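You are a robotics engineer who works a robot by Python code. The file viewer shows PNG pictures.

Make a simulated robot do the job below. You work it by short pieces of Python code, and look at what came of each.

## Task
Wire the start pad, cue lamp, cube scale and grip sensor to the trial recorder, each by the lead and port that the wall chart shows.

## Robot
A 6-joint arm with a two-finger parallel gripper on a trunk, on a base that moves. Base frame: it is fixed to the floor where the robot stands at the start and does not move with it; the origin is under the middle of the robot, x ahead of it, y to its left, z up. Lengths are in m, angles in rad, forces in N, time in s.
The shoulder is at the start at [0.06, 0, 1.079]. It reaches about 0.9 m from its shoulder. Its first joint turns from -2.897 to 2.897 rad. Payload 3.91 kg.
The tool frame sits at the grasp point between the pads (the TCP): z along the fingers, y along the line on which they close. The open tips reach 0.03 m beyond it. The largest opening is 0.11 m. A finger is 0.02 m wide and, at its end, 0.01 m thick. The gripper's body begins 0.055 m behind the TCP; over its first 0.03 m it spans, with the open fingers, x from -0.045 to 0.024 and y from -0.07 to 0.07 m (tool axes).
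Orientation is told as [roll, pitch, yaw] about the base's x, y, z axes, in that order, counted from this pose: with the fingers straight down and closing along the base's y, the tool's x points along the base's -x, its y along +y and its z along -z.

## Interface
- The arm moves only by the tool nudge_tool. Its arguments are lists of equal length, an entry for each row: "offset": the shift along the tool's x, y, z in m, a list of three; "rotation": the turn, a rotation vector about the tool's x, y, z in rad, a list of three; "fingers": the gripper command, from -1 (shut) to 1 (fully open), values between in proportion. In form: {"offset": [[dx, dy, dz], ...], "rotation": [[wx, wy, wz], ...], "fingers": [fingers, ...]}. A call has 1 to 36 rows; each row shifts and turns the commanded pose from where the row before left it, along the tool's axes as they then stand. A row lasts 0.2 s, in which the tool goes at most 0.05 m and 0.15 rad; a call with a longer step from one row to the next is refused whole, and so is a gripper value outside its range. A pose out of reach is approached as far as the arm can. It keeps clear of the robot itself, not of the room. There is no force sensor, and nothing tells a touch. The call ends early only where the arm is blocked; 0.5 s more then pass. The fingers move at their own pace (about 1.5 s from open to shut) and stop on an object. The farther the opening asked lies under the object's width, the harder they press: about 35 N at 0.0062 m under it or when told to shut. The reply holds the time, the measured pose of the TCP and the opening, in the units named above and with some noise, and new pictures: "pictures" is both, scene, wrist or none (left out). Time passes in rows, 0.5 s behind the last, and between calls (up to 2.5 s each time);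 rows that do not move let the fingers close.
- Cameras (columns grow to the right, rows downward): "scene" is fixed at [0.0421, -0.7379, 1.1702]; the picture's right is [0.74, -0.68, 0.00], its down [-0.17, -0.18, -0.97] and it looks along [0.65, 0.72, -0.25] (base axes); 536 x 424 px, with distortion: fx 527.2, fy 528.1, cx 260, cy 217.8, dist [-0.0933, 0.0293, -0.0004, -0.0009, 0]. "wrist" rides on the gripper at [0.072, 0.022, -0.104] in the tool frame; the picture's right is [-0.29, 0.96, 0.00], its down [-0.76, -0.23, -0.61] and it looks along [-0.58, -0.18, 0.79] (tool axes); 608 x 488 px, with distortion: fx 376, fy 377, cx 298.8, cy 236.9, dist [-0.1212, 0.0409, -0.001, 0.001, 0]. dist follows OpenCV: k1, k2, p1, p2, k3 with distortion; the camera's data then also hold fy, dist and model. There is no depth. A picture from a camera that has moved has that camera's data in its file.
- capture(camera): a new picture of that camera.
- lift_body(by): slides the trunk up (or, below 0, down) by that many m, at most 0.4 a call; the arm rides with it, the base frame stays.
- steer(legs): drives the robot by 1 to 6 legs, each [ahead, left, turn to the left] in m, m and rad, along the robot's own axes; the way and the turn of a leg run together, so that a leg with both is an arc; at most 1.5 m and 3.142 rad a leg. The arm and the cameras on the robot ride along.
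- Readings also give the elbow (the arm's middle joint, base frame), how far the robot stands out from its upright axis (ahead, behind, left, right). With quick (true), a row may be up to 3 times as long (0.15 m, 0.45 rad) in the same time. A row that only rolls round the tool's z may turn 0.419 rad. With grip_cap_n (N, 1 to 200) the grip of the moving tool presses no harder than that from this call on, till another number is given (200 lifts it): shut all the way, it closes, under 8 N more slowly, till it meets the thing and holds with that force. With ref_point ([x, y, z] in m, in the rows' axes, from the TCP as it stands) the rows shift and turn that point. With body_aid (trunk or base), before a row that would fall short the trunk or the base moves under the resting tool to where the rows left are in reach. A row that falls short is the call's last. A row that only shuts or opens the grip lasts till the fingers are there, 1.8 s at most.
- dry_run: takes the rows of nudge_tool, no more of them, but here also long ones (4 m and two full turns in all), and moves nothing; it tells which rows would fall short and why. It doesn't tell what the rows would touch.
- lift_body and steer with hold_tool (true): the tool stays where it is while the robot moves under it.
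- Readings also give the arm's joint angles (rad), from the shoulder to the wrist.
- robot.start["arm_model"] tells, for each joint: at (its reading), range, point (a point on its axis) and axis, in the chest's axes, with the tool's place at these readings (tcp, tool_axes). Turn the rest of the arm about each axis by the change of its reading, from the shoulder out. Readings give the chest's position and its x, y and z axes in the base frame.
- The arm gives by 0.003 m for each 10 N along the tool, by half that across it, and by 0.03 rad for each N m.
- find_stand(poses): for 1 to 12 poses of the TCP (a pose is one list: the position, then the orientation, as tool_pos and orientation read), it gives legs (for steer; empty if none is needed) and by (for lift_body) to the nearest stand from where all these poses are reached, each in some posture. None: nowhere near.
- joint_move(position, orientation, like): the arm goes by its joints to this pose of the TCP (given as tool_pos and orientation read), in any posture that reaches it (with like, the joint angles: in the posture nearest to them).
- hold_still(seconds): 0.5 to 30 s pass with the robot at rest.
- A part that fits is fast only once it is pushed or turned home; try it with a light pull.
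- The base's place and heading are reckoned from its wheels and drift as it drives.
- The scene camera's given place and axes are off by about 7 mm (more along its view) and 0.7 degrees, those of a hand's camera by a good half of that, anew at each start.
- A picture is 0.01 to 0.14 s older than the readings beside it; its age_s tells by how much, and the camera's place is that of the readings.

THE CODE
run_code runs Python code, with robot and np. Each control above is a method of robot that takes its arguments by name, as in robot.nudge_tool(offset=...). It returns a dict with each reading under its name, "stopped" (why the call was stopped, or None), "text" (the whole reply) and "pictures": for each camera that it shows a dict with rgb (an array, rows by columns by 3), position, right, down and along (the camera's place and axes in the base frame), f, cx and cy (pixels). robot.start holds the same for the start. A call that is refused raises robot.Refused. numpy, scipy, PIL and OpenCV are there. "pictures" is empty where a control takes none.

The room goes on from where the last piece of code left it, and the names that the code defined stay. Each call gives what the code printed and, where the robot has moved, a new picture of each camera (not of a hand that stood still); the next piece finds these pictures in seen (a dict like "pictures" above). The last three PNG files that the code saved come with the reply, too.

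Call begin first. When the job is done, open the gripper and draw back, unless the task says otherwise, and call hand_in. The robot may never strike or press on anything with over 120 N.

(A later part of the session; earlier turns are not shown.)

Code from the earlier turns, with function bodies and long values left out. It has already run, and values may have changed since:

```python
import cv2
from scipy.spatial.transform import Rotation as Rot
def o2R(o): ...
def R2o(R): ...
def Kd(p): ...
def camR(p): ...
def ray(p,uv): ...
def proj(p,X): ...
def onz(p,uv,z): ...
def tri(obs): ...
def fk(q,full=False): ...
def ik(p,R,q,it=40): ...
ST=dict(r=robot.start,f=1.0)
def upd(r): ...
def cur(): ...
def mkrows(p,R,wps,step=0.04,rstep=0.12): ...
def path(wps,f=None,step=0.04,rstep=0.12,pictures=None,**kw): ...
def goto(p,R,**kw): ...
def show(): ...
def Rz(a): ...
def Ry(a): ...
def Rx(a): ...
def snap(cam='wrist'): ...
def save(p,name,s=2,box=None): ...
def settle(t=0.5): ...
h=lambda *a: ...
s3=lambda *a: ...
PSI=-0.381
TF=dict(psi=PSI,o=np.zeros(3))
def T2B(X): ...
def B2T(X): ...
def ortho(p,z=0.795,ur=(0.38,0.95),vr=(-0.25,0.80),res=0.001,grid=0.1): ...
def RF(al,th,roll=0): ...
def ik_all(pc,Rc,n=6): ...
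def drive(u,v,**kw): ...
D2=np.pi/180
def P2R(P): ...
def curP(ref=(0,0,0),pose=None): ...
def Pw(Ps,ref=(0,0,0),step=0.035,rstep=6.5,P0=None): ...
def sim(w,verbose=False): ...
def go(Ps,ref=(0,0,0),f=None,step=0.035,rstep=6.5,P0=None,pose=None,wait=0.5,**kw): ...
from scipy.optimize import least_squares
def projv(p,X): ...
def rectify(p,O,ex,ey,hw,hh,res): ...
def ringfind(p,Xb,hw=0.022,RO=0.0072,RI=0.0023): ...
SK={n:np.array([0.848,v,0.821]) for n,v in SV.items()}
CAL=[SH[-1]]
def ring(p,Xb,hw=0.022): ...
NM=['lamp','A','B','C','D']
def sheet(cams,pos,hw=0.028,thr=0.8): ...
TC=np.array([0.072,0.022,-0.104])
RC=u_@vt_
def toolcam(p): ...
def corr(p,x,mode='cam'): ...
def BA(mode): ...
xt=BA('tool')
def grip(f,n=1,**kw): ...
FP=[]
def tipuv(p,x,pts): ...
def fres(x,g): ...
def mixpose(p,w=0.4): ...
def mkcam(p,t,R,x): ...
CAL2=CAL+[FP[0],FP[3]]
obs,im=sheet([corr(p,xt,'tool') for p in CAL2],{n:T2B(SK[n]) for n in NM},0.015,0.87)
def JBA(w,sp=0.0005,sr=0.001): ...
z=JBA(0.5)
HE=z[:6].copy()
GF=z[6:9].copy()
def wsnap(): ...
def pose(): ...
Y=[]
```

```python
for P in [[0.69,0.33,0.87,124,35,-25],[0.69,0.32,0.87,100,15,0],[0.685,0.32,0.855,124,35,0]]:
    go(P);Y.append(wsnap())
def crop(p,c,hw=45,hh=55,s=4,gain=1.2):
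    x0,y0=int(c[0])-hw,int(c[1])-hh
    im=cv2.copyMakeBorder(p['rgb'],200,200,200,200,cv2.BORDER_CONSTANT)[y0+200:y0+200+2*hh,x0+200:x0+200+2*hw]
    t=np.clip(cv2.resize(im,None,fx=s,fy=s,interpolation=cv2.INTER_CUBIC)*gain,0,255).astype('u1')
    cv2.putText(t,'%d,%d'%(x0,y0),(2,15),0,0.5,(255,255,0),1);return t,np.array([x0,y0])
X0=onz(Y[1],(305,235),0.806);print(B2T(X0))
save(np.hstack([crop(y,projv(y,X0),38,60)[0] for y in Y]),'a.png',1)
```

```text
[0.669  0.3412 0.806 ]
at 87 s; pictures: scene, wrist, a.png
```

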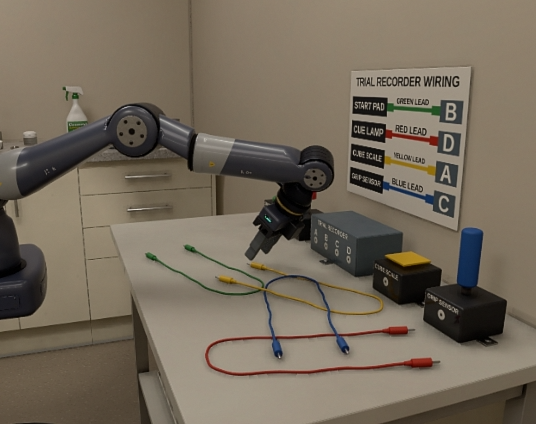

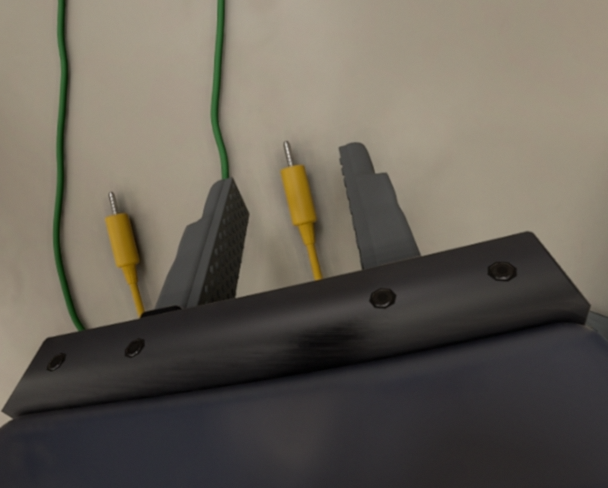

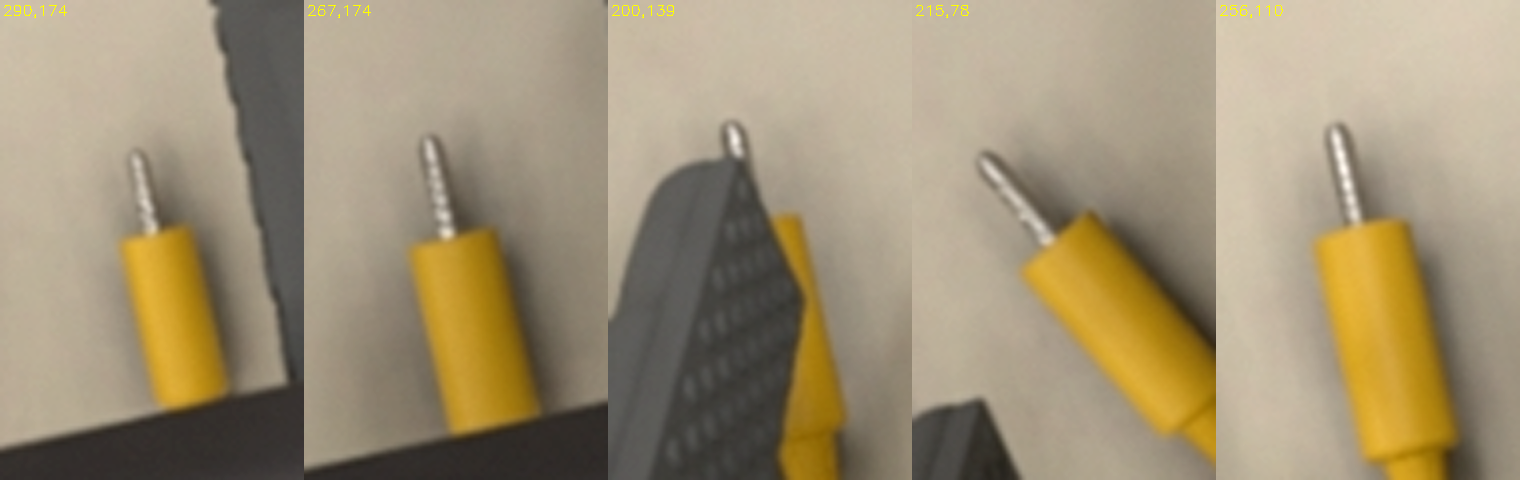

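```python
from scipy.ndimage import map_coordinates
def chroma(rgb,col):
    R,G,B=[rgb[...,i].astype('f') for i in range(3)]
    return dict(y=(R+G)/2-1.2*B,r=R-1.1*(G+B)/2*1.08,g=G-(R+B)/2,b=B-0.85*R)[col]
PG=dict(r=0.006,L=0.028,pin=0.0135,rp=0.00175)
def dvec(a,b): return np.array([np.cos(a)*np.cos(b),np.sin(a)*np.cos(b),np.sin(b)])
def silh(c,F,d,r,smax=0.025):
    # silhouette samples and points just outside of them
    P=[];Q=[]
    for s in np.arange(0.002,smax,0.0015):
        A=F-s*d;n=np.cross(d,A-c['position']);n/=np.linalg.norm(n)
        for sg in (1,-1): P.append(A+sg*r*n);Q.append(A+sg*(r+0.001)*n)
    n=np.cross(d,F-c['position']);n/=np.linalg.norm(n);m=np.cross(n,d)
    w=F-c['position'];w/=np.linalg.norm(w);dp=d-w*(d@w)
    if m@dp<0: m=-m
    for l in (-0.8,-0.68,-0.56,0.56,0.68,0.8):
        A=F+r*(l*n+np.sqrt(1-l*l)*m);P.append(A);Q.append(A+0.001*d)
    a=projv(c,np.array(P));b=projv(c,np.array(Q));nn=b-a
    return a,nn/np.linalg.norm(nn,axis=1)[:,None]
def edges(c,col,a,nn,w=4,dark=None):
    C=cv2.GaussianBlur(chroma(c['rgb'],col),(0,0),0.6);t=np.arange(-w,w+0.01,0.25);out=[];ok=[]
    g=c['rgb'].astype('f').mean(2)
    for p,n in zip(a,nn):
        xy=p+t[:,None]*n;v=map_coordinates(C,[xy[:,1],xy[:,0]],order=3,prefilter=True) if 0 else cv2.remap(C,xy[None,:,0].astype('f'),xy[None,:,1].astype('f'),cv2.INTER_CUBIC)[0]
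        gr=-np.gradient(v,0.25);k=gr.argmax();lo,hi=max(0,k-5),min(len(t),k+6);ww=np.clip(gr[lo:hi]-0.3*gr[k],0,None)
        e=p+n*(t[lo:hi]@ww)/max(ww.sum(),1e-6);o=e+3*n
        good=gr[k]>5 and 1<k<len(t)-2 and 0<=o[0]<607 and 0<=o[1]<487
        if good and dark: good=g[int(round(o[1])),int(round(o[0]))]>dark
        out.append(e);ok.append(good)
    return np.array(out),np.array(ok)
def fitplug(cams,col,F,yaw,pitch=0.,fix=(),prior=None,smax=0.025,dark=85,iters=(7,4,2.5,2.5)):
    x=np.r_[F,yaw,pitch,PG['r']];x0=x.copy();free=[i for i in range(6) if i not in fix]
    for w in iters:
        E=[edges(c,col,*silh(c,x[:3],dvec(x[3],x[4]),x[5],smax),w,dark) for c in cams]
        def res(z):
            y=x.copy();y[free]=z;o=[]
            for c,(e,ok) in zip(cams,E):
                a,nn=silh(c,y[:3],dvec(y[3],y[4]),y[5],smax);o.append((((e-a)*nn).sum(1))[ok])
            o.append((y-x0)*[5,5,5,0.1,0.1,5])
            return np.concatenate(o)
        r=least_squares(res,x[free],x_scale=np.array([1e-3,1e-3,1e-3,.03,.03,1e-3])[free],loss='soft_l1',f_scale=0.3);x[free]=r.x
    return x,E,np.sqrt(np.mean(r.fun**2))
def overlay(c,F,d,E=None,s=5,hw=34,hh=55,extra=()):
    t,o=crop(c,projv(c,F-0.005*d),hw,hh,s);tp=lambda a:tuple(np.round((a-o+0.5)*s-0.5).astype(int).tolist())
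    if E is not None:
        for e in E[0][E[1]]: cv2.circle(t,tp(e),1,(0,255,255),-1)
    for a in silh(c,F,d,PG['r'])[0]: cv2.circle(t,tp(a),1,(255,0,255),-1)
    for k in (PG['pin'],0,-PG['L']): cv2.drawMarker(t,tp(projv(c,F+k*d)),(0,255,0),cv2.MARKER_CROSS,7,1)
    for X in extra: cv2.drawMarker(t,tp(projv(c,X)),(255,255,255),cv2.MARKER_TILTED_CROSS,7,1)
    return t
x,E,rms=fitplug(Y,'y',X0,124*D2+PSI)
print(B2T(x[:3]),(x[3]-PSI)/D2,x[4]/D2,x[5],rms,[e[1].sum() for e in E]);PG['r']=x[5]
tips=[(290+135/4,174+148/4),(267+(429-304)/4,174+133/4),(200+(730-608)/4,139+120/4),(215+(981-912)/4,78+151/4),(256+(1335-1216)/4,110+122/4)]
Xt,e=tri([(c,np.array(t)-0.5) for c,t in zip(Y,tips)]);print('tip',B2T(Xt),e*1000,(Xt-x[:3])@dvec(x[3],x[4]))
save(np.hstack([overlay(c,x[:3],dvec(x[3],x[4]),e,4) for c,e in zip(Y,E)]),'a.png',1)
```

```text
[0.6678 0.3421 0.8091] 123.38538627874094 -0.10626530592472597 0.005544633767586374 0.5497242628913903 [np.int64(20), np.int64(19), np.int64(19), np.int64(21), np.int64(25)]
tip [0.66   0.3542 0.8068] [0.4886 0.3833 0.5137 0.1611 0.5864] 0.014414311466566099
at 87 s; pictures: a.png
```

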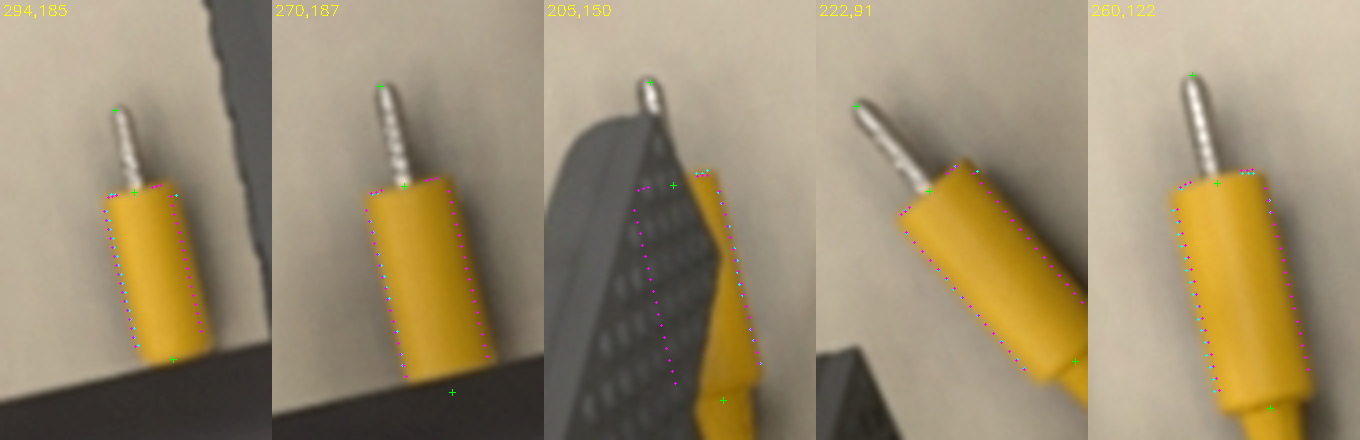

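```python
def chroma(rgb,col):
    R,G,B=[rgb[...,i].astype('f') for i in range(3)];S=R+G+B+60
    return dict(y=(R+G)/2-1.2*B,r=R-1.1*(G+B)/2*1.08,g=G-(R+B)/2,b=B-0.85*R)[col]*400/S
x,E,rms=fitplug(Y,'y',x[:3],x[3],dark=75)
print(B2T(x[:3]),(x[3]-PSI)/D2,x[4]/D2,x[5],rms,[e[1].sum() for e in E]);PG['r']=x[5];PG['pin']=0.014
save(np.hstack([overlay(c,x[:3],dvec(x[3],x[4]),e,4) for c,e in zip(Y,E)]),'a.png',1)
ims=[]
for k in (6,2,8):
    c=mkcam(CAL[k],*mixpose(CAL[k],0.5),HE);uv,s,_,_=ring(c,T2B(SK['A']),0.015)
    o,v=ray(c,uv);ub=Rz(PSI)[:,0];Xa=o+v*((T2B(SK['A'])-o)@ub)/(v@ub)
    im=rectify(c,Xa,-Rz(PSI)[:,1],[0,0,-1],0.035,0.045,0.0002).copy();g=im.astype('f').mean(2)[:,150:220].mean(1)
    gr=np.gradient(cv2.GaussianBlur(g[:,None],(0,0),2)[:,0]);k0=300+np.argmax(gr[300:440]);print(B2T(Xa),'bottom edge below ring',(k0-225)*0.0002)
    im[k0,::3]=(255,0,0);ims.append(im)
save(np.hstack(ims),'b.png',1)
```

```text
[0.6678 0.3421 0.808 ] 123.33958980474011 -0.31539675518640287 0.005745559611186425 0.545853949471158 [np.int64(25), np.int64(22), np.int64(19), np.int64(21), np.int64(38)]
[0.8399 0.3913 0.8308] bottom edge below ring 0.027
[0.8399 0.3909 0.8302] bottom edge below ring 0.026000000000000002
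[0.8399 0.3908 0.8317] bottom edge below ring 0.0262
at 87 s; pictures: a.png, b.png
```

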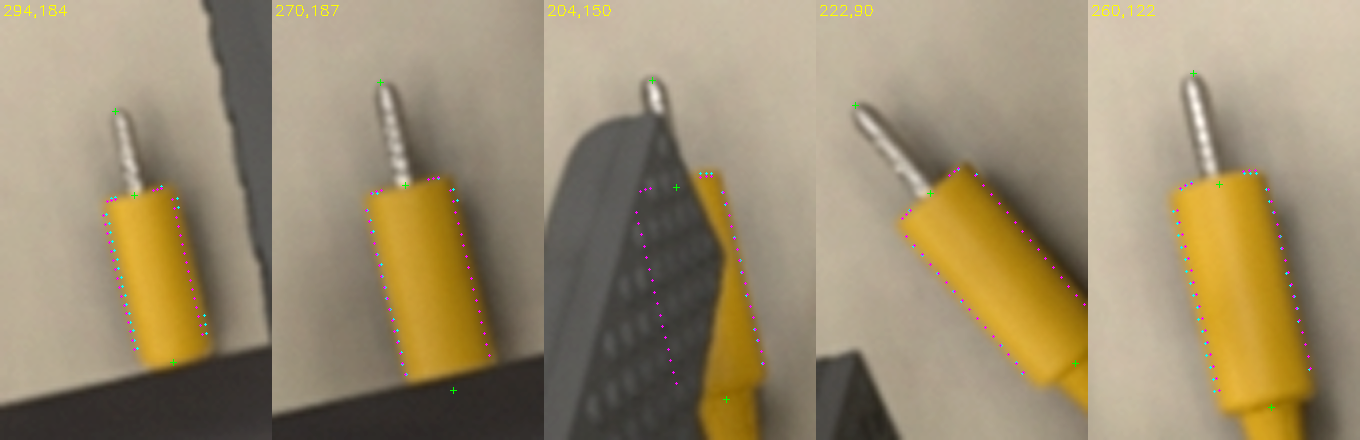

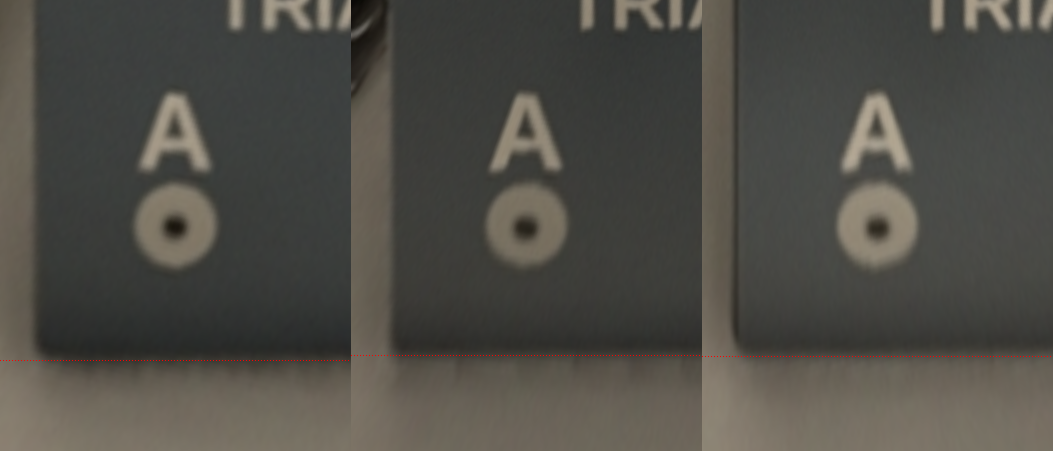

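```python
ZT=0.8025;ZP=0.8083
CORN=np.array([-0.01,0,0.03])
def servo(P,ref,n=4,tol=0.0003,rtol=0.2,verbose=True):
    P=np.array(P,float)
    for i in range(n+1):
        wsnap();e=P-curP(ref,pose())
        if (np.abs(e[:3]).max()<tol and np.abs(e[3:]).max()<rtol) or i==n: break
        go(P,ref,pose=pose(),step=0.01)
    if verbose: print('servo',i,'err mm/deg',np.r_[e[:3]*1000,e[3:]].round(2))
    return e
def graspP(F,yaw,th=35,back=0.0204,dz=0.):
    G=B2T(F-back*dvec(yaw,0));a=(yaw-TF['psi'])/D2;a+=360*np.round((curP()[3]-a)/360)
    return np.array([G[0],G[1],ZT+0.0006+dz,a,th,0])
grip(-0.45)
F=x[:3].copy();yaw=x[3]
go(graspP(F,yaw,dz=0.015),CORN);servo(graspP(F,yaw,dz=0.015),CORN)
c=ST['w'];F[2]=ZP;x,E,rms=fitplug([c],'y',F,yaw,fix=(2,4),dark=75);print(B2T(x[:3]),(x[3]-PSI)/D2,x[5],rms)
F=x[:3].copy();yaw=x[3]
go(graspP(F,yaw,dz=0.004),CORN,step=0.005,pose=pose());servo(graspP(F,yaw,dz=0.004),CORN)
c=ST['w'];x,E,rms=fitplug([c],'y',F,yaw,fix=(2,4),dark=75);print(B2T(x[:3]),(x[3]-PSI)/D2,x[5],rms);show()
save(overlay(c,x[:3],dvec(x[3],x[4]),E[0],5,70,70),'a.png',1)
```

```text
servo 4 err mm/deg [-0.55 -0.75  0.58 -0.11 -0.15  0.06]
[0.6685 0.3428 0.8083] 123.78362394607235 0.005888404281268228 0.20865118698552748
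servo 4 err mm/deg [ 0.58  0.98  1.14  0.28 -0.13 -0.46]
[0.668  0.342  0.8083] 123.34379568416925 0.005877171850972319 0.18861592555060805
t 99.1 pos [0.7535, 0.0398, 0.8358] ori [-0.01, 0.614, -1.374] open 0.0307 q [0.426, 1.363, 0.0, 0.353, 0.328, 1.944, 0.604] base [0.2523, 0.4365, -0.382] chest [0.253, 0.4365, 0.9781]
at 99 s; pictures: scene, wrist, a.png
```

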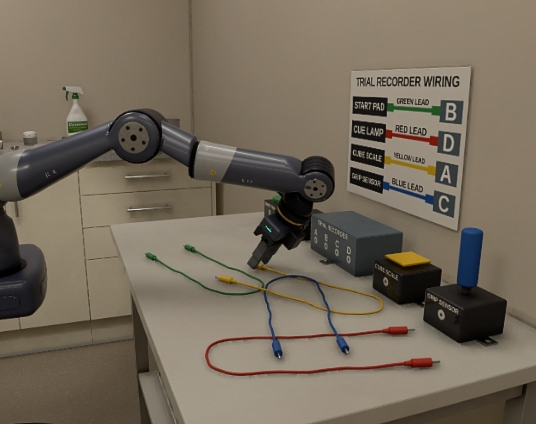

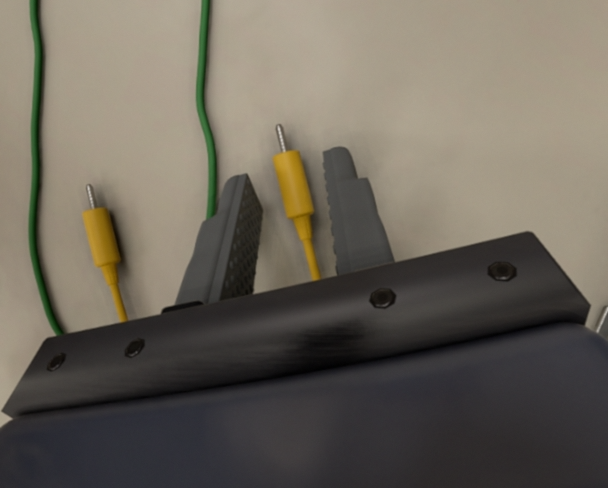

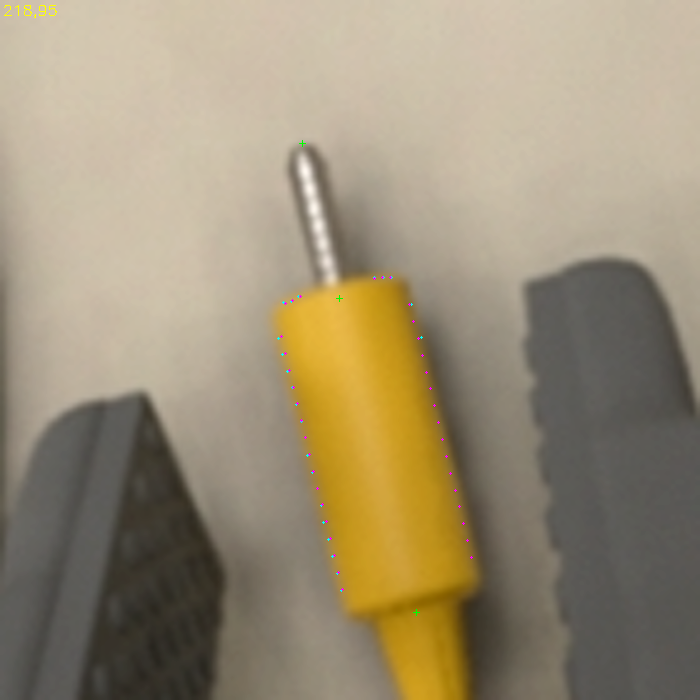

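```python
def nud(dT,rv=(0,0,0),ref=None,n=1,wait=0.5,**kw):
    R=cur()[1];d=R.T@Rz(TF['psi'])@np.array(dT,float)/n;w=R.T@Rz(TF['psi'])@np.array(rv,float)/n
    if ref is not None: kw['ref_point']=[float(a) for a in ref]
    r=upd(robot.nudge_tool(offset=[d.tolist()]*n,rotation=[w.tolist()]*n,fingers=[ST['f']]*n,**kw))
    if wait: settle(wait)
    return r
nud([0,0,0.010])
F=x[:3].copy();yaw=x[3];log=[]
for d in [(0,0,0)]*3+[(0.5,0,0)]*4+[(-0.5,0,0)]*4+[(0,0.5,0)]*3+[(0,-0.5,0)]*3+[(0,0,0.5)]*3+[(0,0,-0.5)]*3:
    nud(np.array(d)/1000);c=wsnap();p=c['raw']
    xx,E,rms=fitplug([c],'y',F,yaw,fix=(2,4),dark=75,iters=(4,2.5))
    a=curP(CORN,(p['tp'],p['tR']));b=curP(CORN,toolcam(p));m=curP(CORN,pose())
    vis=m[:3]-(B2T(xx[:3])-B2T(F))
    log.append(np.r_[a[:3],b[:3],vis[:2]]*1000)
    print(d,(log[-1]-log[0]).round(1),a[3:].round(2),ST['r']['joint angles'])
```

```text
(0, 0, 0) [0. 0. 0. 0. 0. 0. 0. 0.] [123.44  35.18   0.47] [0.424, 1.349, 0.0, 0.351, 0.332, 1.96, 0.611]
(0, 0, 0) [ 0.   0.   0.1  0.   0.   0.1  0.  -0. ] [123.44  35.18   0.47] [0.424, 1.349, 0.0, 0.351, 0.332, 1.96, 0.611]
(0, 0, 0) [ 0.   0.   0.1 -0.1 -0.   0.   0.  -0. ] [123.44  35.18   0.47] [0.424, 1.349, 0.0, 0.351, 0.332, 1.96, 0.611]
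(0.5, 0, 0) [ 1.2  1.5  0.3  2.5 -1.1  0.9  1.  -0.2] [123.44  35.18   0.47] [0.424, 1.354, 0.0, 0.342, 0.332, 1.963, 0.613]
(0.5, 0, 0) [ 1.3  1.5  0.4  2.5 -1.1  1.   1.  -0.2] [123.44  35.18   0.47] [0.424, 1.354, 0.0, 0.342, 0.332, 1.963, 0.613]
(0.5, 0, 0) [ 1.7 -0.7 -1.   3.  -1.4 -0.2  1.7 -0.4] [123.44  35.18   0.47] [0.424, 1.36, 0.0, 0.332, 0.333, 1.967, 0.614]
(0.5, 0, 0) [ 1.7 -0.7 -1.   3.  -1.4 -0.2  1.6 -0.4] [123.44  35.18   0.47] [0.424, 1.36, 0.0, 0.332, 0.333, 1.967, 0.614]
(-0.5, 0, 0) [ 0.8 -1.7  0.   1.8 -1.9  0.8  1.4 -1.2] [123.44  35.18   0.47] [0.424, 1.36, 0.0, 0.332, 0.332, 1.969, 0.613]
(-0.5, 0, 0) [ 0.8 -1.7  0.   1.8 -1.9  0.7  1.4 -1.2] [123.44  35.18   0.47] [0.424, 1.36, 0.0, 0.332, 0.332, 1.969, 0.613]
(-0.5, 0, 0) [ 0.6 -0.1  0.6  0.5 -1.4  0.9  0.6 -0.7] [123.44  35.18   0.47] [0.424, 1.353, 0.0, 0.344, 0.332, 1.963, 0.611]
(-0.5, 0, 0) [-0.1 -0.1 -0.7  1.5 -2.1  0.9 -0.3 -0.2] [123.44  35.18   0.47] [0.424, 1.349, 0.0, 0.354, 0.33, 1.958, 0.609]
(0, 0.5, 0) [-0.1 -0.1 -0.7  1.5 -2.1  0.9 -0.3 -0.2] [123.44  35.18   0.47] [0.424, 1.349, 0.0, 0.354, 0.33, 1.958, 0.609]
(0, 0.5, 0) [-0.1 -0.1 -0.7  1.5 -2.1  0.9 -0.3 -0.2] [123.44  35.18   0.47] [0.424, 1.349, 0.0, 0.354, 0.33, 1.958, 0.609]
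(0, 0.5, 0) [-0.7  0.9  0.1 -0.1  0.7  0.8  0.   0.9] [123.44  35.18   0.47] [0.422, 1.347, 0.0, 0.356, 0.332, 1.957, 0.611]
(0, -0.5, 0) [-0.7  0.8  0.1 -0.   0.7  0.8  0.   0.9] [123.44  35.18   0.47] [0.422, 1.347, 0.0, 0.356, 0.332, 1.957, 0.611]
(0, -0.5, 0) [-0.7  0.8  0.1 -0.   0.7  0.8  0.1  0.8] [123.44  35.18   0.47] [0.422, 1.347, 0.0, 0.356, 0.332, 1.957, 0.611]
(0, -0.5, 0) [-0.1 -1.2  1.4 -0.6 -1.1  0.  -0.7 -0.9] [123.44  35.18   0.47] [0.426, 1.347, 0.0, 0.354, 0.33, 1.958, 0.607]
(0, 0, 0.5) [-0.1 -1.2  1.4 -0.6 -1.1  0.  -0.7 -0.9] [123.44  35.18   0.47] [0.426, 1.347, 0.0, 0.354, 0.33, 1.958, 0.607]
(0, 0, 0.5) [-1.1 -0.3  1.8 -0.6 -2.3  1.8 -0.8 -0.7] [123.44  35.18   0.47] [0.426, 1.346, 0.0, 0.356, 0.33, 1.96, 0.609]
(0, 0, 0.5) [-1.1 -0.3  1.8 -0.6 -2.3  1.8 -0.8 -0.6] [123.44  35.18   0.47] [0.426, 1.346, 0.0, 0.356, 0.33, 1.96, 0.609]
(0, 0, -0.5) [-1.2  0.7  2.3  1.2 -0.3  3.1 -0.3  0.4] [123.44  35.18   0.47] [0.424, 1.344, 0.0, 0.358, 0.332, 1.958, 0.611]
(0, 0, -0.5) [ 0.5 -1.3  1.6  0.7 -1.7  1.7  0.1 -0.7] [123.44  35.18   0.47] [0.426, 1.349, 0.0, 0.347, 0.332, 1.963, 0.611]
(0, 0, -0.5) [ 0.1 -1.   0.1 -0.7 -1.7  0.5 -0.  -0.6] [123.44  35.18   0.47] [0.424, 1.351, 0.0, 0.349, 0.332, 1.962, 0.609]
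at 121 s; pictures: scene, wrist
```

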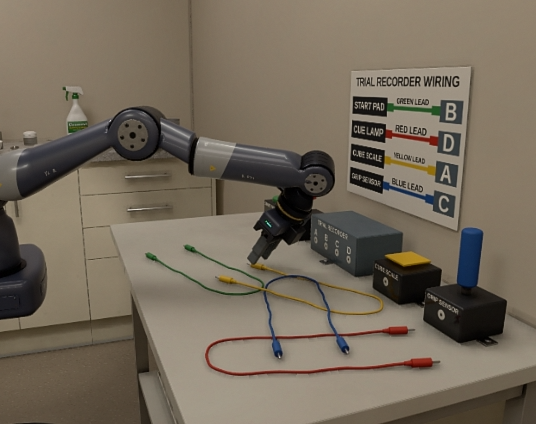

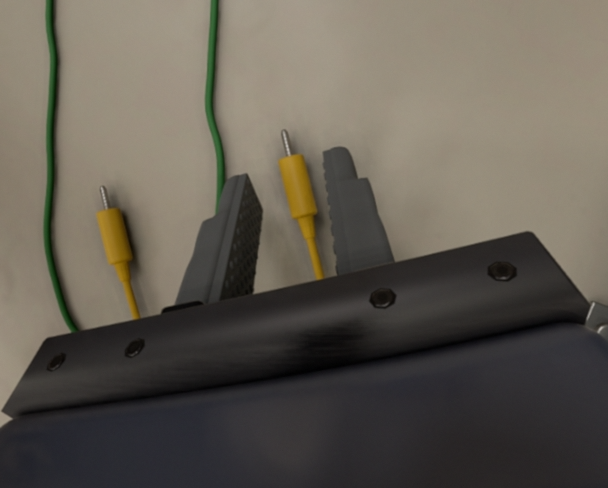

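```python
def wsnap():
    p=snap();t,R=mixpose(p,0.5);q=mkcam(p,t,R,HE);q['raw']=p;r=ST['r'];q['q']=r['joint angles'];q['chest']=(r['chest position'],r['chest axes']);ST['w']=q;return q
def toolc(c): return mkcam(c,np.zeros(3),np.eye(3),HE)
def step_to(P,ref,step=0.005): go(P,ref,pose=pose(),step=step);return wsnap()
c=wsnap();x,E,rms=fitplug([c],'y',F,yaw,fix=(2,4),dark=75)
c=step_to(graspP(x[:3],x[3],dz=0.0025),CORN);x,E,rms=fitplug([c],'y',x[:3],x[3],fix=(2,4),dark=75)
print(((graspP(x[:3],x[3])-curP(CORN,pose()))*[1e3,1e3,1e3,1,1,1]).round(2),x[5])
c=step_to(graspP(x[:3],x[3],dz=-0.0002),CORN);x,E,rms=fitplug([c],'y',x[:3],x[3],fix=(2,4),dark=75)
print(((graspP(x[:3],x[3])-curP(CORN,pose()))*[1e3,1e3,1e3,1,1,1]).round(2),x[5])
Ft=c['R'].T@(x[:3]-c['t']);dt=c['R'].T@dvec(x[3],0);print('in tool',Ft*1000,dt)
pre=c
grip(-1);settle();c1=wsnap();show()
save(np.hstack([overlay(toolc(k),Ft,dt,None,5,55,60) for k in (pre,c1)]),'a.png',1)
```

```text
[-0.42 -0.37 -3.03 -0.52 -0.03  0.08] 0.005927964366635866
[ 0.92  0.11  0.53 -0.31 -0.01  0.12] 0.005942508051945489
in tool [ 9.6568  0.9493 36.7756] [0.819  0.0054 0.5737]
t 124.4 pos [0.7514, 0.0409, 0.8323] ori [0.002, 0.612, -1.365] open 0.011 q [0.428, 1.356, 0.0, 0.379, 0.332, 1.923, 0.592] base [0.2523, 0.4365, -0.382] chest [0.2529, 0.4365, 0.9781]
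at 124 s; pictures: scene, wrist, a.png
```

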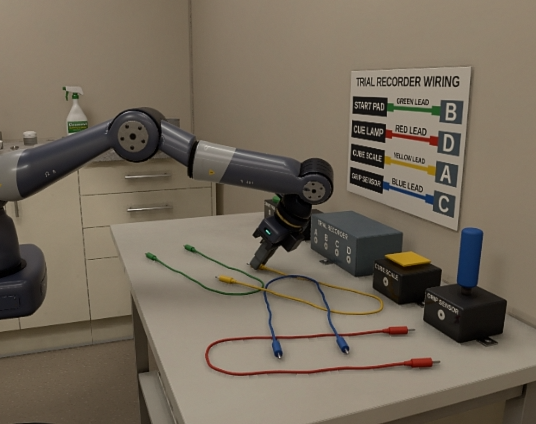

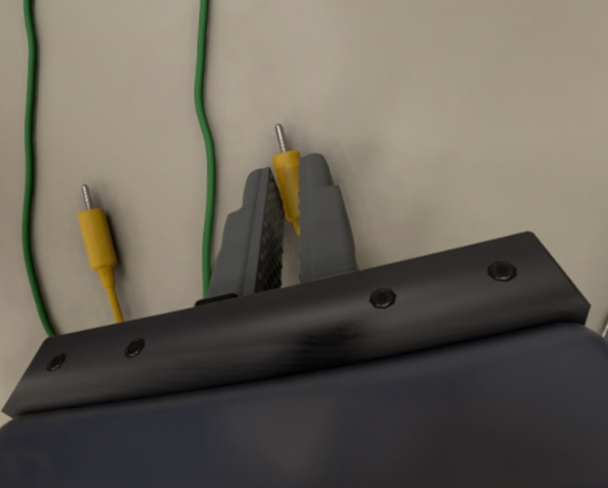

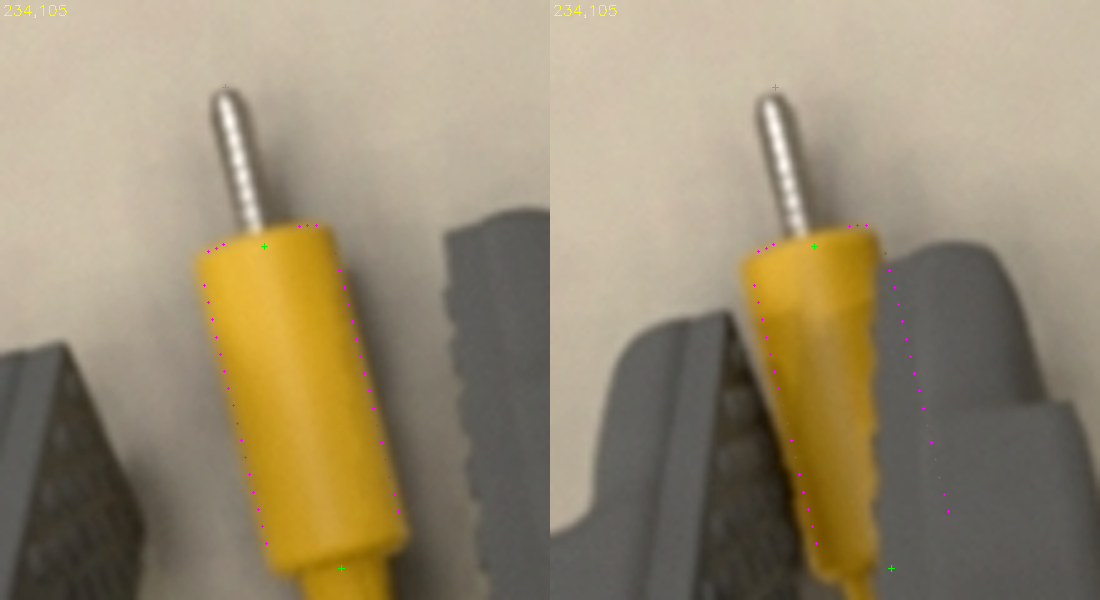

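```python
def inhand(c,col,Ft,dt):
    # fit along-axis shift, sideways shift and yaw in the tool frame; height and pitch stay
    tc=toolc(c);ey=np.array([0,1.,0]);Ft=np.array(Ft);d0=np.array([dt[0],0,dt[2]]);d0/=np.linalg.norm(d0)
    def mod(z):
        d=d0+z[2]*ey;return Ft+z[0]*d0+z[1]*ey,d/np.linalg.norm(d)
    z=np.zeros(3)
    for w in (4,2.5,2.5):
        a,nn=silh(tc,*mod(z),0.00594,0.020);e,ok=edges(tc,col,a,nn,w)
        ns=len(a)-6;side=np.r_[nn[:ns,0]<0,np.ones(6,bool)];ok&=side
        def res(z):
            a,nn=silh(tc,*mod(z),0.00594,0.020);return np.r_[((e-a)*nn).sum(1)[ok],z[2]/0.02*0.3]
        r=least_squares(res,z,x_scale=[1e-3,1e-3,0.03],loss='soft_l1',f_scale=0.3);z=r.x
    return (*mod(z),(e,ok),np.sqrt(np.mean(r.fun**2)))
PG['r']=0.00594
P=curP(CORN,pose());P[2]+=0.04
go(P,CORN,step=0.01,pose=pose());c2=wsnap();show();tl=[]
for k in (c1,c2):
    F1,d1,E,rms=inhand(k,'y',Ft,dt);print(F1*1000,d1,rms);tl.append(overlay(toolc(k),F1,d1,E,7,45,50))
save(np.hstack(tl),'a.png',1)
```

```text
bad [0.6831 0.3178 0.8731] [0.43 1.31 0.   0.34 0.34 2.   0.62] 0.0
Traceback (most recent call last):
  File "code27", line 17, in <module>
    go(P,CORN,step=0.01,pose=pose());c2=wsnap();show();tl=[]
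    ~~^^^^^^^^^^^^^^^^^^^^^^^^^^^^^^
  File "code12", line 33, in go
    if not ok or mx>0.5: raise RuntimeError('path not feasible %s %s'%(q.round(2),mx))
                         ^^^^^^^^^^^^^^^^^^^^^^^^^^^^^^^^^^^^^^^^^^^^^^^^^^^^^^^^^^^^^
RuntimeError: path not feasible [0.43 1.31 0.   0.34 0.34 2.   0.62] 0.01872795150033313
at 124 s; pictures: none, as the robot has not moved
```

```python
P=curP(CORN,pose());P[2]+=0.03;P[0]-=0.008;P[1]+=0.008
go(P,CORN,step=0.01,pose=pose());c2=wsnap();show();tl=[]
for k in (c1,c2):
    F1,d1,E,rms=inhand(k,'y',Ft,dt);print(F1*1000,d1,rms);tl.append(overlay(toolc(k),F1,d1,E,7,45,50))
save(np.hstack(tl),'a.png',1)
```

```text
t 126.1 pos [0.7473, 0.0524, 0.8624] ori [0.001, 0.613, -1.367] open 0.011 q [0.421, 1.265, 0.0, 0.471, 0.335, 1.92, 0.597] base [0.2523, 0.4365, -0.382] chest [0.2529, 0.4365, 0.9781]
[ 9.4213  0.7857 36.6106] [0.8175 0.0606 0.5727] 0.7587681430733848
[ 9.3849  0.963  36.5851] [0.8173 0.0657 0.5725] 0.6582116201786907
at 126 s; pictures: scene, wrist, a.png
```

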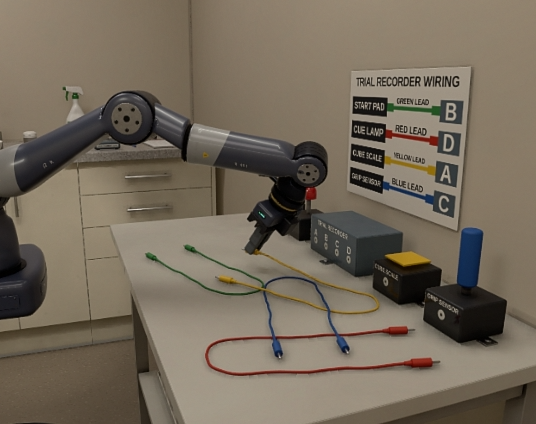

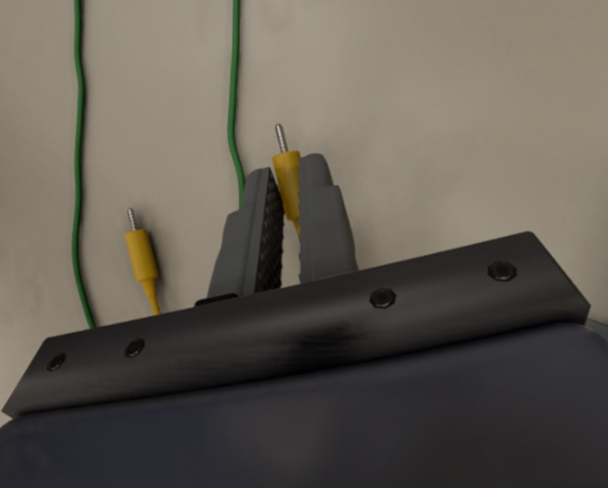

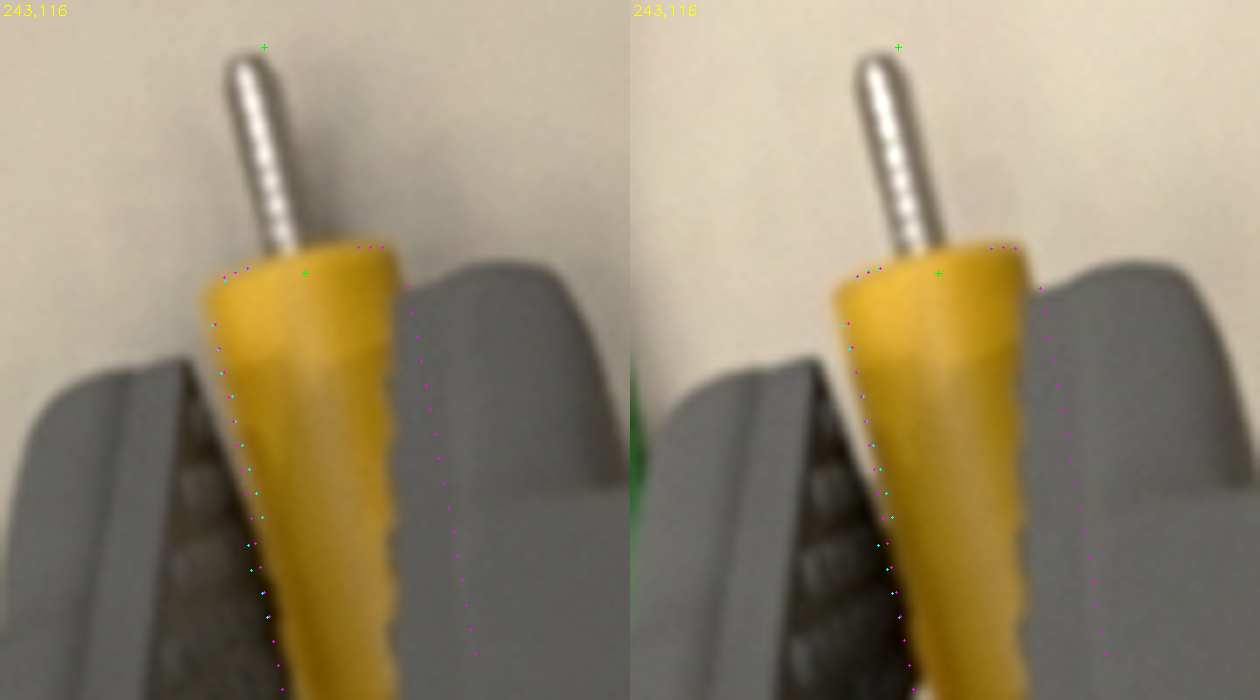

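```python
tc=toolc(c2)
def on_plane(c,uv,X,n):
    o,v=ray(c,uv);return o+v*((X-o)@n)/(v@n)
for uv in [(269.1,166.6),(299.6,156.9),(276.5,164.5)]: print(on_plane(tc,uv,np.array([0,0,GF[2]]),np.array([0,0,1.]))*1000)
def shift(a,b,box):
    x0,y0,x1,y1=box;s=4;m=8
    up=lambda im:cv2.resize(im.astype('f'),None,fx=s,fy=s,interpolation=cv2.INTER_CUBIC)
    T=up(a['rgb'][y0:y1,x0:x1]);I=up(b['rgb'][y0-m:y1+m,x0-m:x1+m]);M=cv2.matchTemplate(I,T,cv2.TM_CCOEFF_NORMED)
    j,i=np.unravel_index(M.argmax(),M.shape);di=dj=0
    if 0<i<M.shape[1]-1 and 0<j<M.shape[0]-1:
        di=0.5*(M[j,i-1]-M[j,i+1])/(M[j,i-1]-2*M[j,i]+M[j,i+1]);dj=0.5*(M[j-1,i]-M[j+1,i])/(M[j-1,i]-2*M[j,i]+M[j+1,i])
    return np.array([i+di,j+dj])/s-m,M.max()
def held(pre,c,Ft,dt):
    tc=toolc(c);f=projv(tc,Ft);t=projv(tc,Ft+PG['pin']*dt);up=np.cross(dt,[0,1,0])
    sf,s1=shift(pre,c,(int(f[0])-17,int(f[1])-10,int(f[0])+11,int(f[1])+5))
    st,s2=shift(pre,c,(int(t[0])-6,int(t[1])-4,int(t[0])+9,int(t[1])+14))
    F1=on_plane(tc,f+sf,Ft,up);print('shift front',sf.round(2),round(s1,2),'tip',st.round(2),round(s2,2))
    return F1
for k in (c1,c2): F1=held(pre,k,Ft,dt);print(F1*1000)
up=np.cross(dt,[0,1,0]);print('tip',on_plane(tc,(243+(875-630)/7-0.5,116+55/7-0.5),Ft,up)*1000)
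```

```text
[ 9.5388 -6.394  29.4407]
[10.0033  6.8732 29.4407]
[ 9.5389 -3.1714 29.4407]
shift front [-0.96  0.93] 0.97 tip [-0.97  0.93] 0.99
[ 9.4352  0.4514 36.6204]
shift front [-1.16  1.31] 0.77 tip [-1.03  1.06] 0.96
[ 9.3271  0.3302 36.5446]
tip [20.7905  0.3899 44.5746]
at 126 s; pictures: none, as the robot has not moved
```

```python
H=dict(F=np.array([9.38,0.38,36.58])/1000,d=np.array([dt[0],0,dt[2]]),pre=pre,Ft=Ft,dt=dt,col='y')
H['tip']=H['F']+PG['pin']*H['d'];H['th']=np.degrees(np.arctan2(dt[2],dt[0]))
A_=SK['A']
go([[0.67,0.40,0.85,90,35,0],[0.74,0.40,0.845,20,35,0],[A_[0]-0.03,A_[1],A_[2],0.3,H['th'],0]],H['tip'],step=0.015,rstep=5)
c=wsnap();show();print(curP(H['tip'],pose()),held(pre,c,Ft,dt)*1000);save(c,'a.png',2,(100,0,608,300))
```

```text
t 132.2 pos [0.8575, 0.0766, 0.8552] ori [0.004, 0.61, 2.766] open 0.011 q [0.209, 0.89, 0.0, 1.253, 0.3, 0.412, 2.69] base [0.2523, 0.4365, -0.38] chest [0.2529, 0.4369, 0.9781]
shift front [-1.27  1.7 ] 0.77 tip [-6.97 -0.26] 0.51
[ 0.8109  0.3898  0.8319  0.2231 34.9971 -0.2187] [ 9.2088  0.2436 36.4618]
at 132 s; pictures: scene, wrist, a.png
```

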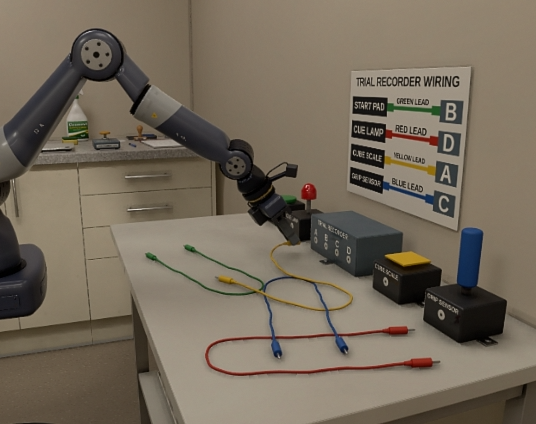

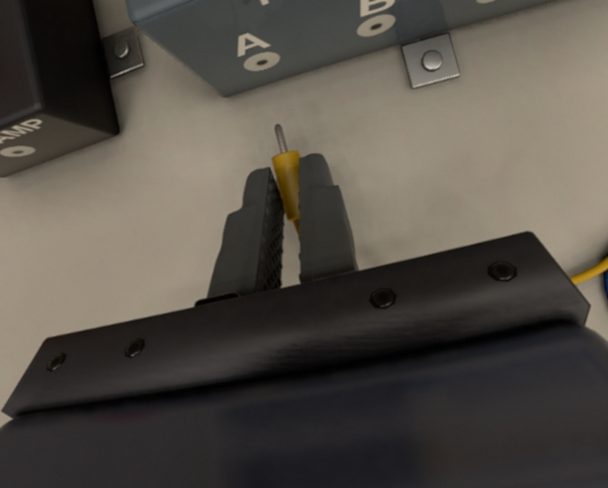

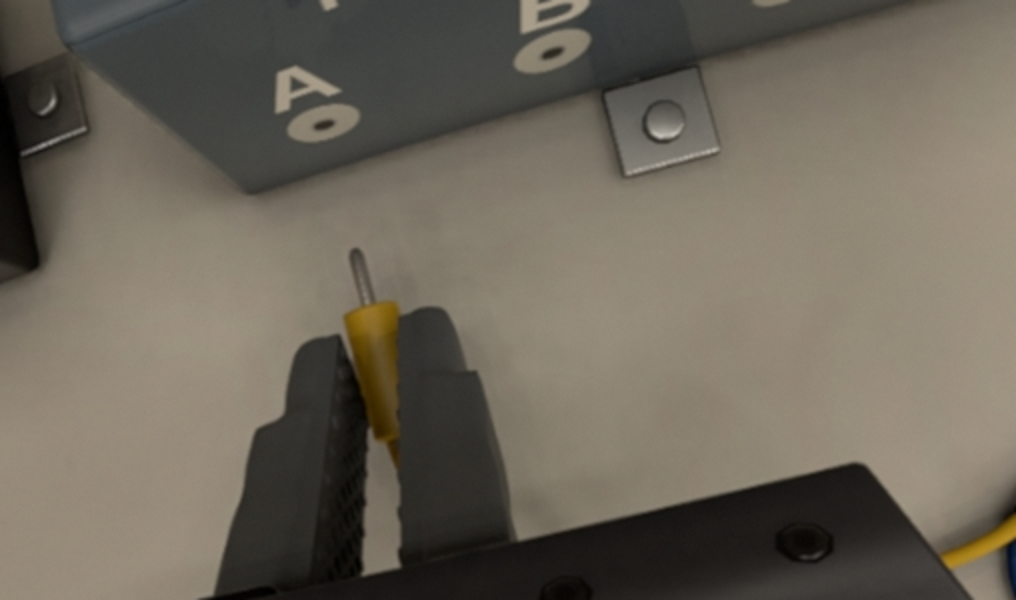

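```python
def refine(c,names,thr=0.85,hw=0.014,sp=0.0007,sr=0.0015):
    ob=[]
    for n in names:
        uv0=projv(c,T2B(SK[n]))
        if not(22<uv0[0]<586 and 14<uv0[1]<300): continue
        uv,s,_,_=ring(c,T2B(SK[n]),hw)
        if s>thr: ob.append((n,uv,s))
    def mk(z): return mkcam(c,c['t']+z[:3],Rot.from_rotvec(z[3:]).as_matrix()@c['R'],HE)
    def res(z):
        k=mk(z);return np.concatenate([(projv(k,T2B(SK[n]))-uv)/0.1 for n,uv,s in ob]+[z[:3]/sp,z[3:]/sr])
    r=least_squares(res,np.zeros(6),x_scale=0.001);k=mk(r.x)
    print('  rings',[(n,round(float(s),2)) for n,uv,s in ob],'corr',(Rz(-TF['psi'])@r.x[:3]*1000).round(2),(r.x[3:]*1000).round(1),'cost %.1f'%(2*r.cost))
    ST['w']=k;return k
def rel(n):
    P=curP(H['tip'],pose());e=np.r_[(P[:3]-SK[n])*1000,P[3:]];print('  tip rel. to',n,e.round(2));return e
RN=['lamp','A','B','C','D']
refine(c,RN);rel('A')
c=step_to([A_[0]-0.006,A_[1],A_[2],0.3,H['th'],0],H['tip']);c=refine(c,RN);rel('A')
def view(c,n=None,s=7,hw=50,hh=48):
    F=c['t']+c['R']@H['F'];d=c['R']@H['d']
    return overlay(c,F+0*d,d,None,s,hw,hh,extra=[T2B(SK[n])] if n else ())
save(view(c,'A'),'a.png',1)
```

```text
rings [('A', 0.94), ('B', 0.95)] corr [ 0.72  0.42 -0.38] [ 0.3 -0.1 -0.1] cost 1.9
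  tip rel. to A [-28.32  -0.56   0.86   0.22  34.99  -0.2 ]
  rings [('A', 0.92), ('B', 0.93), ('C', 0.92)] corr [ 0.16  0.03 -0.37] [ 0.5 -0.1  0.9] cost 1.8
  tip rel. to A [-5.56 -1.24 -0.78  0.29 34.98 -0.13]
at 135 s; pictures: scene, wrist, a.png
```

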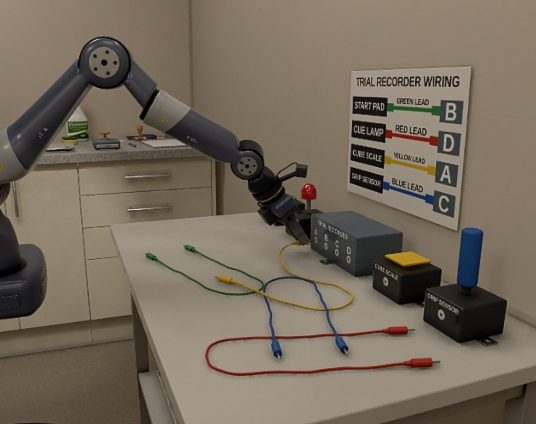

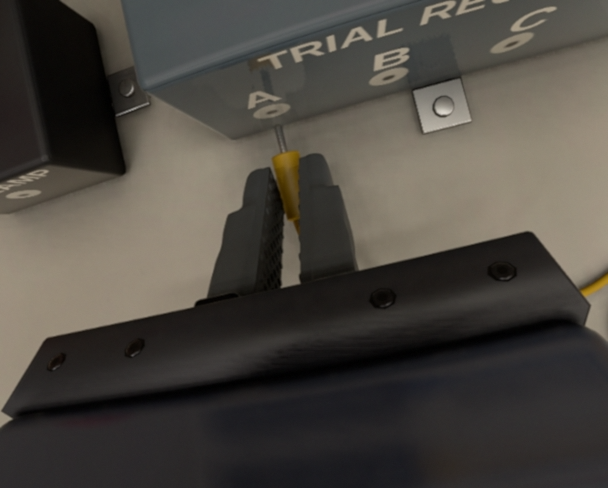

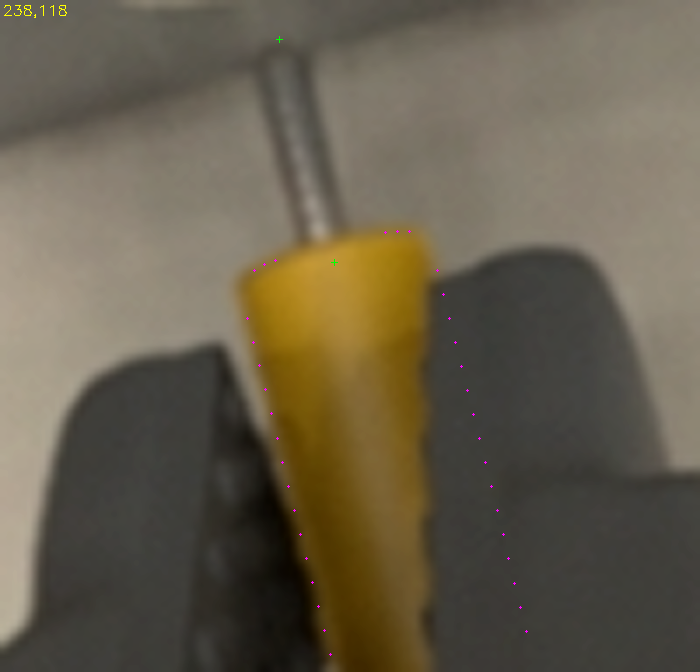

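```python
def view(c,n=None,s=6,hw=50,hh=55):
    F=c['t']+c['R']@H['F'];d=c['R']@H['d']
    t,o=crop(c,projv(c,F+0.006*d),hw,hh,s,1.4);tp=lambda a:tuple(np.round((a-o+0.5)*s-0.5).astype(int).tolist())
    for k in (PG['pin'],0): cv2.drawMarker(t,tp(projv(c,F+k*d)),(0,255,0),cv2.MARKER_CROSS,7,1)
    if n: cv2.drawMarker(t,tp(projv(c,T2B(SK[n]))),(255,0,0),cv2.MARKER_TILTED_CROSS,7,1)
    return t
nud([0.003,0.0010,0.0006]);c=refine(wsnap(),RN);e=rel('A')
save(view(c,'A'),'a.png',1)
```

```text
rings [('lamp', 0.9), ('A', 0.9), ('B', 0.93), ('C', 0.92)] corr [-0.63  0.01  0.11] [ 1.  -0.4  2. ] cost 5.4
  tip rel. to A [-2.93  0.41  0.23  0.29 35.02 -0.11]
at 136 s; pictures: scene, wrist, a.png
```

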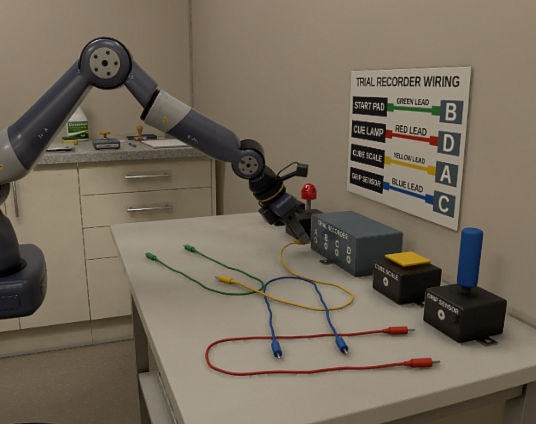

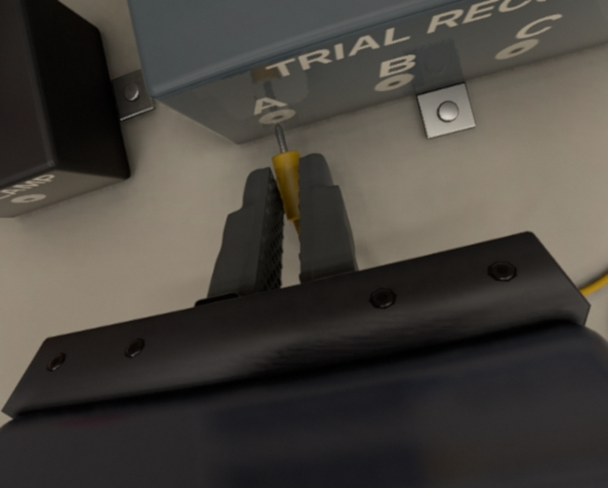

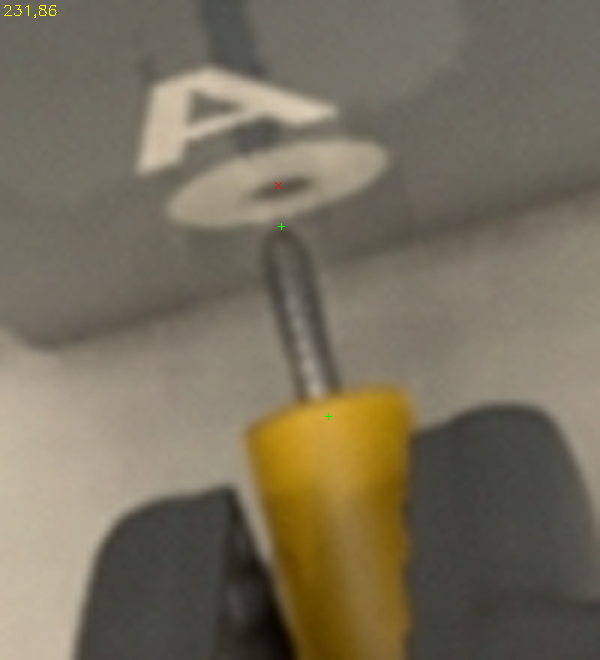

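```python
nud([0.006,-0.0002,-0.0001],n=3);c=refine(wsnap(),['lamp','B','C','D']);e=rel('A');show()
save(view(c,'A'),'a.png',1)
```

```text
rings [('lamp', 0.89), ('B', 0.92), ('C', 0.92)] corr [-0.2  -0.39 -1.08] [ 1.6 -0.4  0.9] cost 5.2
  tip rel. to A [ 2.55 -0.63  0.97  0.21 35.25 -0.12]
t 137.3 pos [0.8878, 0.0654, 0.8564] ori [0.005, 0.614, 2.767] open 0.011 q [0.197, 0.956, 0.0, 1.121, 0.248, 0.469, 2.756] base [0.2523, 0.4365, -0.382] chest [0.2528, 0.4369, 0.9781]
at 137 s; pictures: scene, wrist, a.png
```

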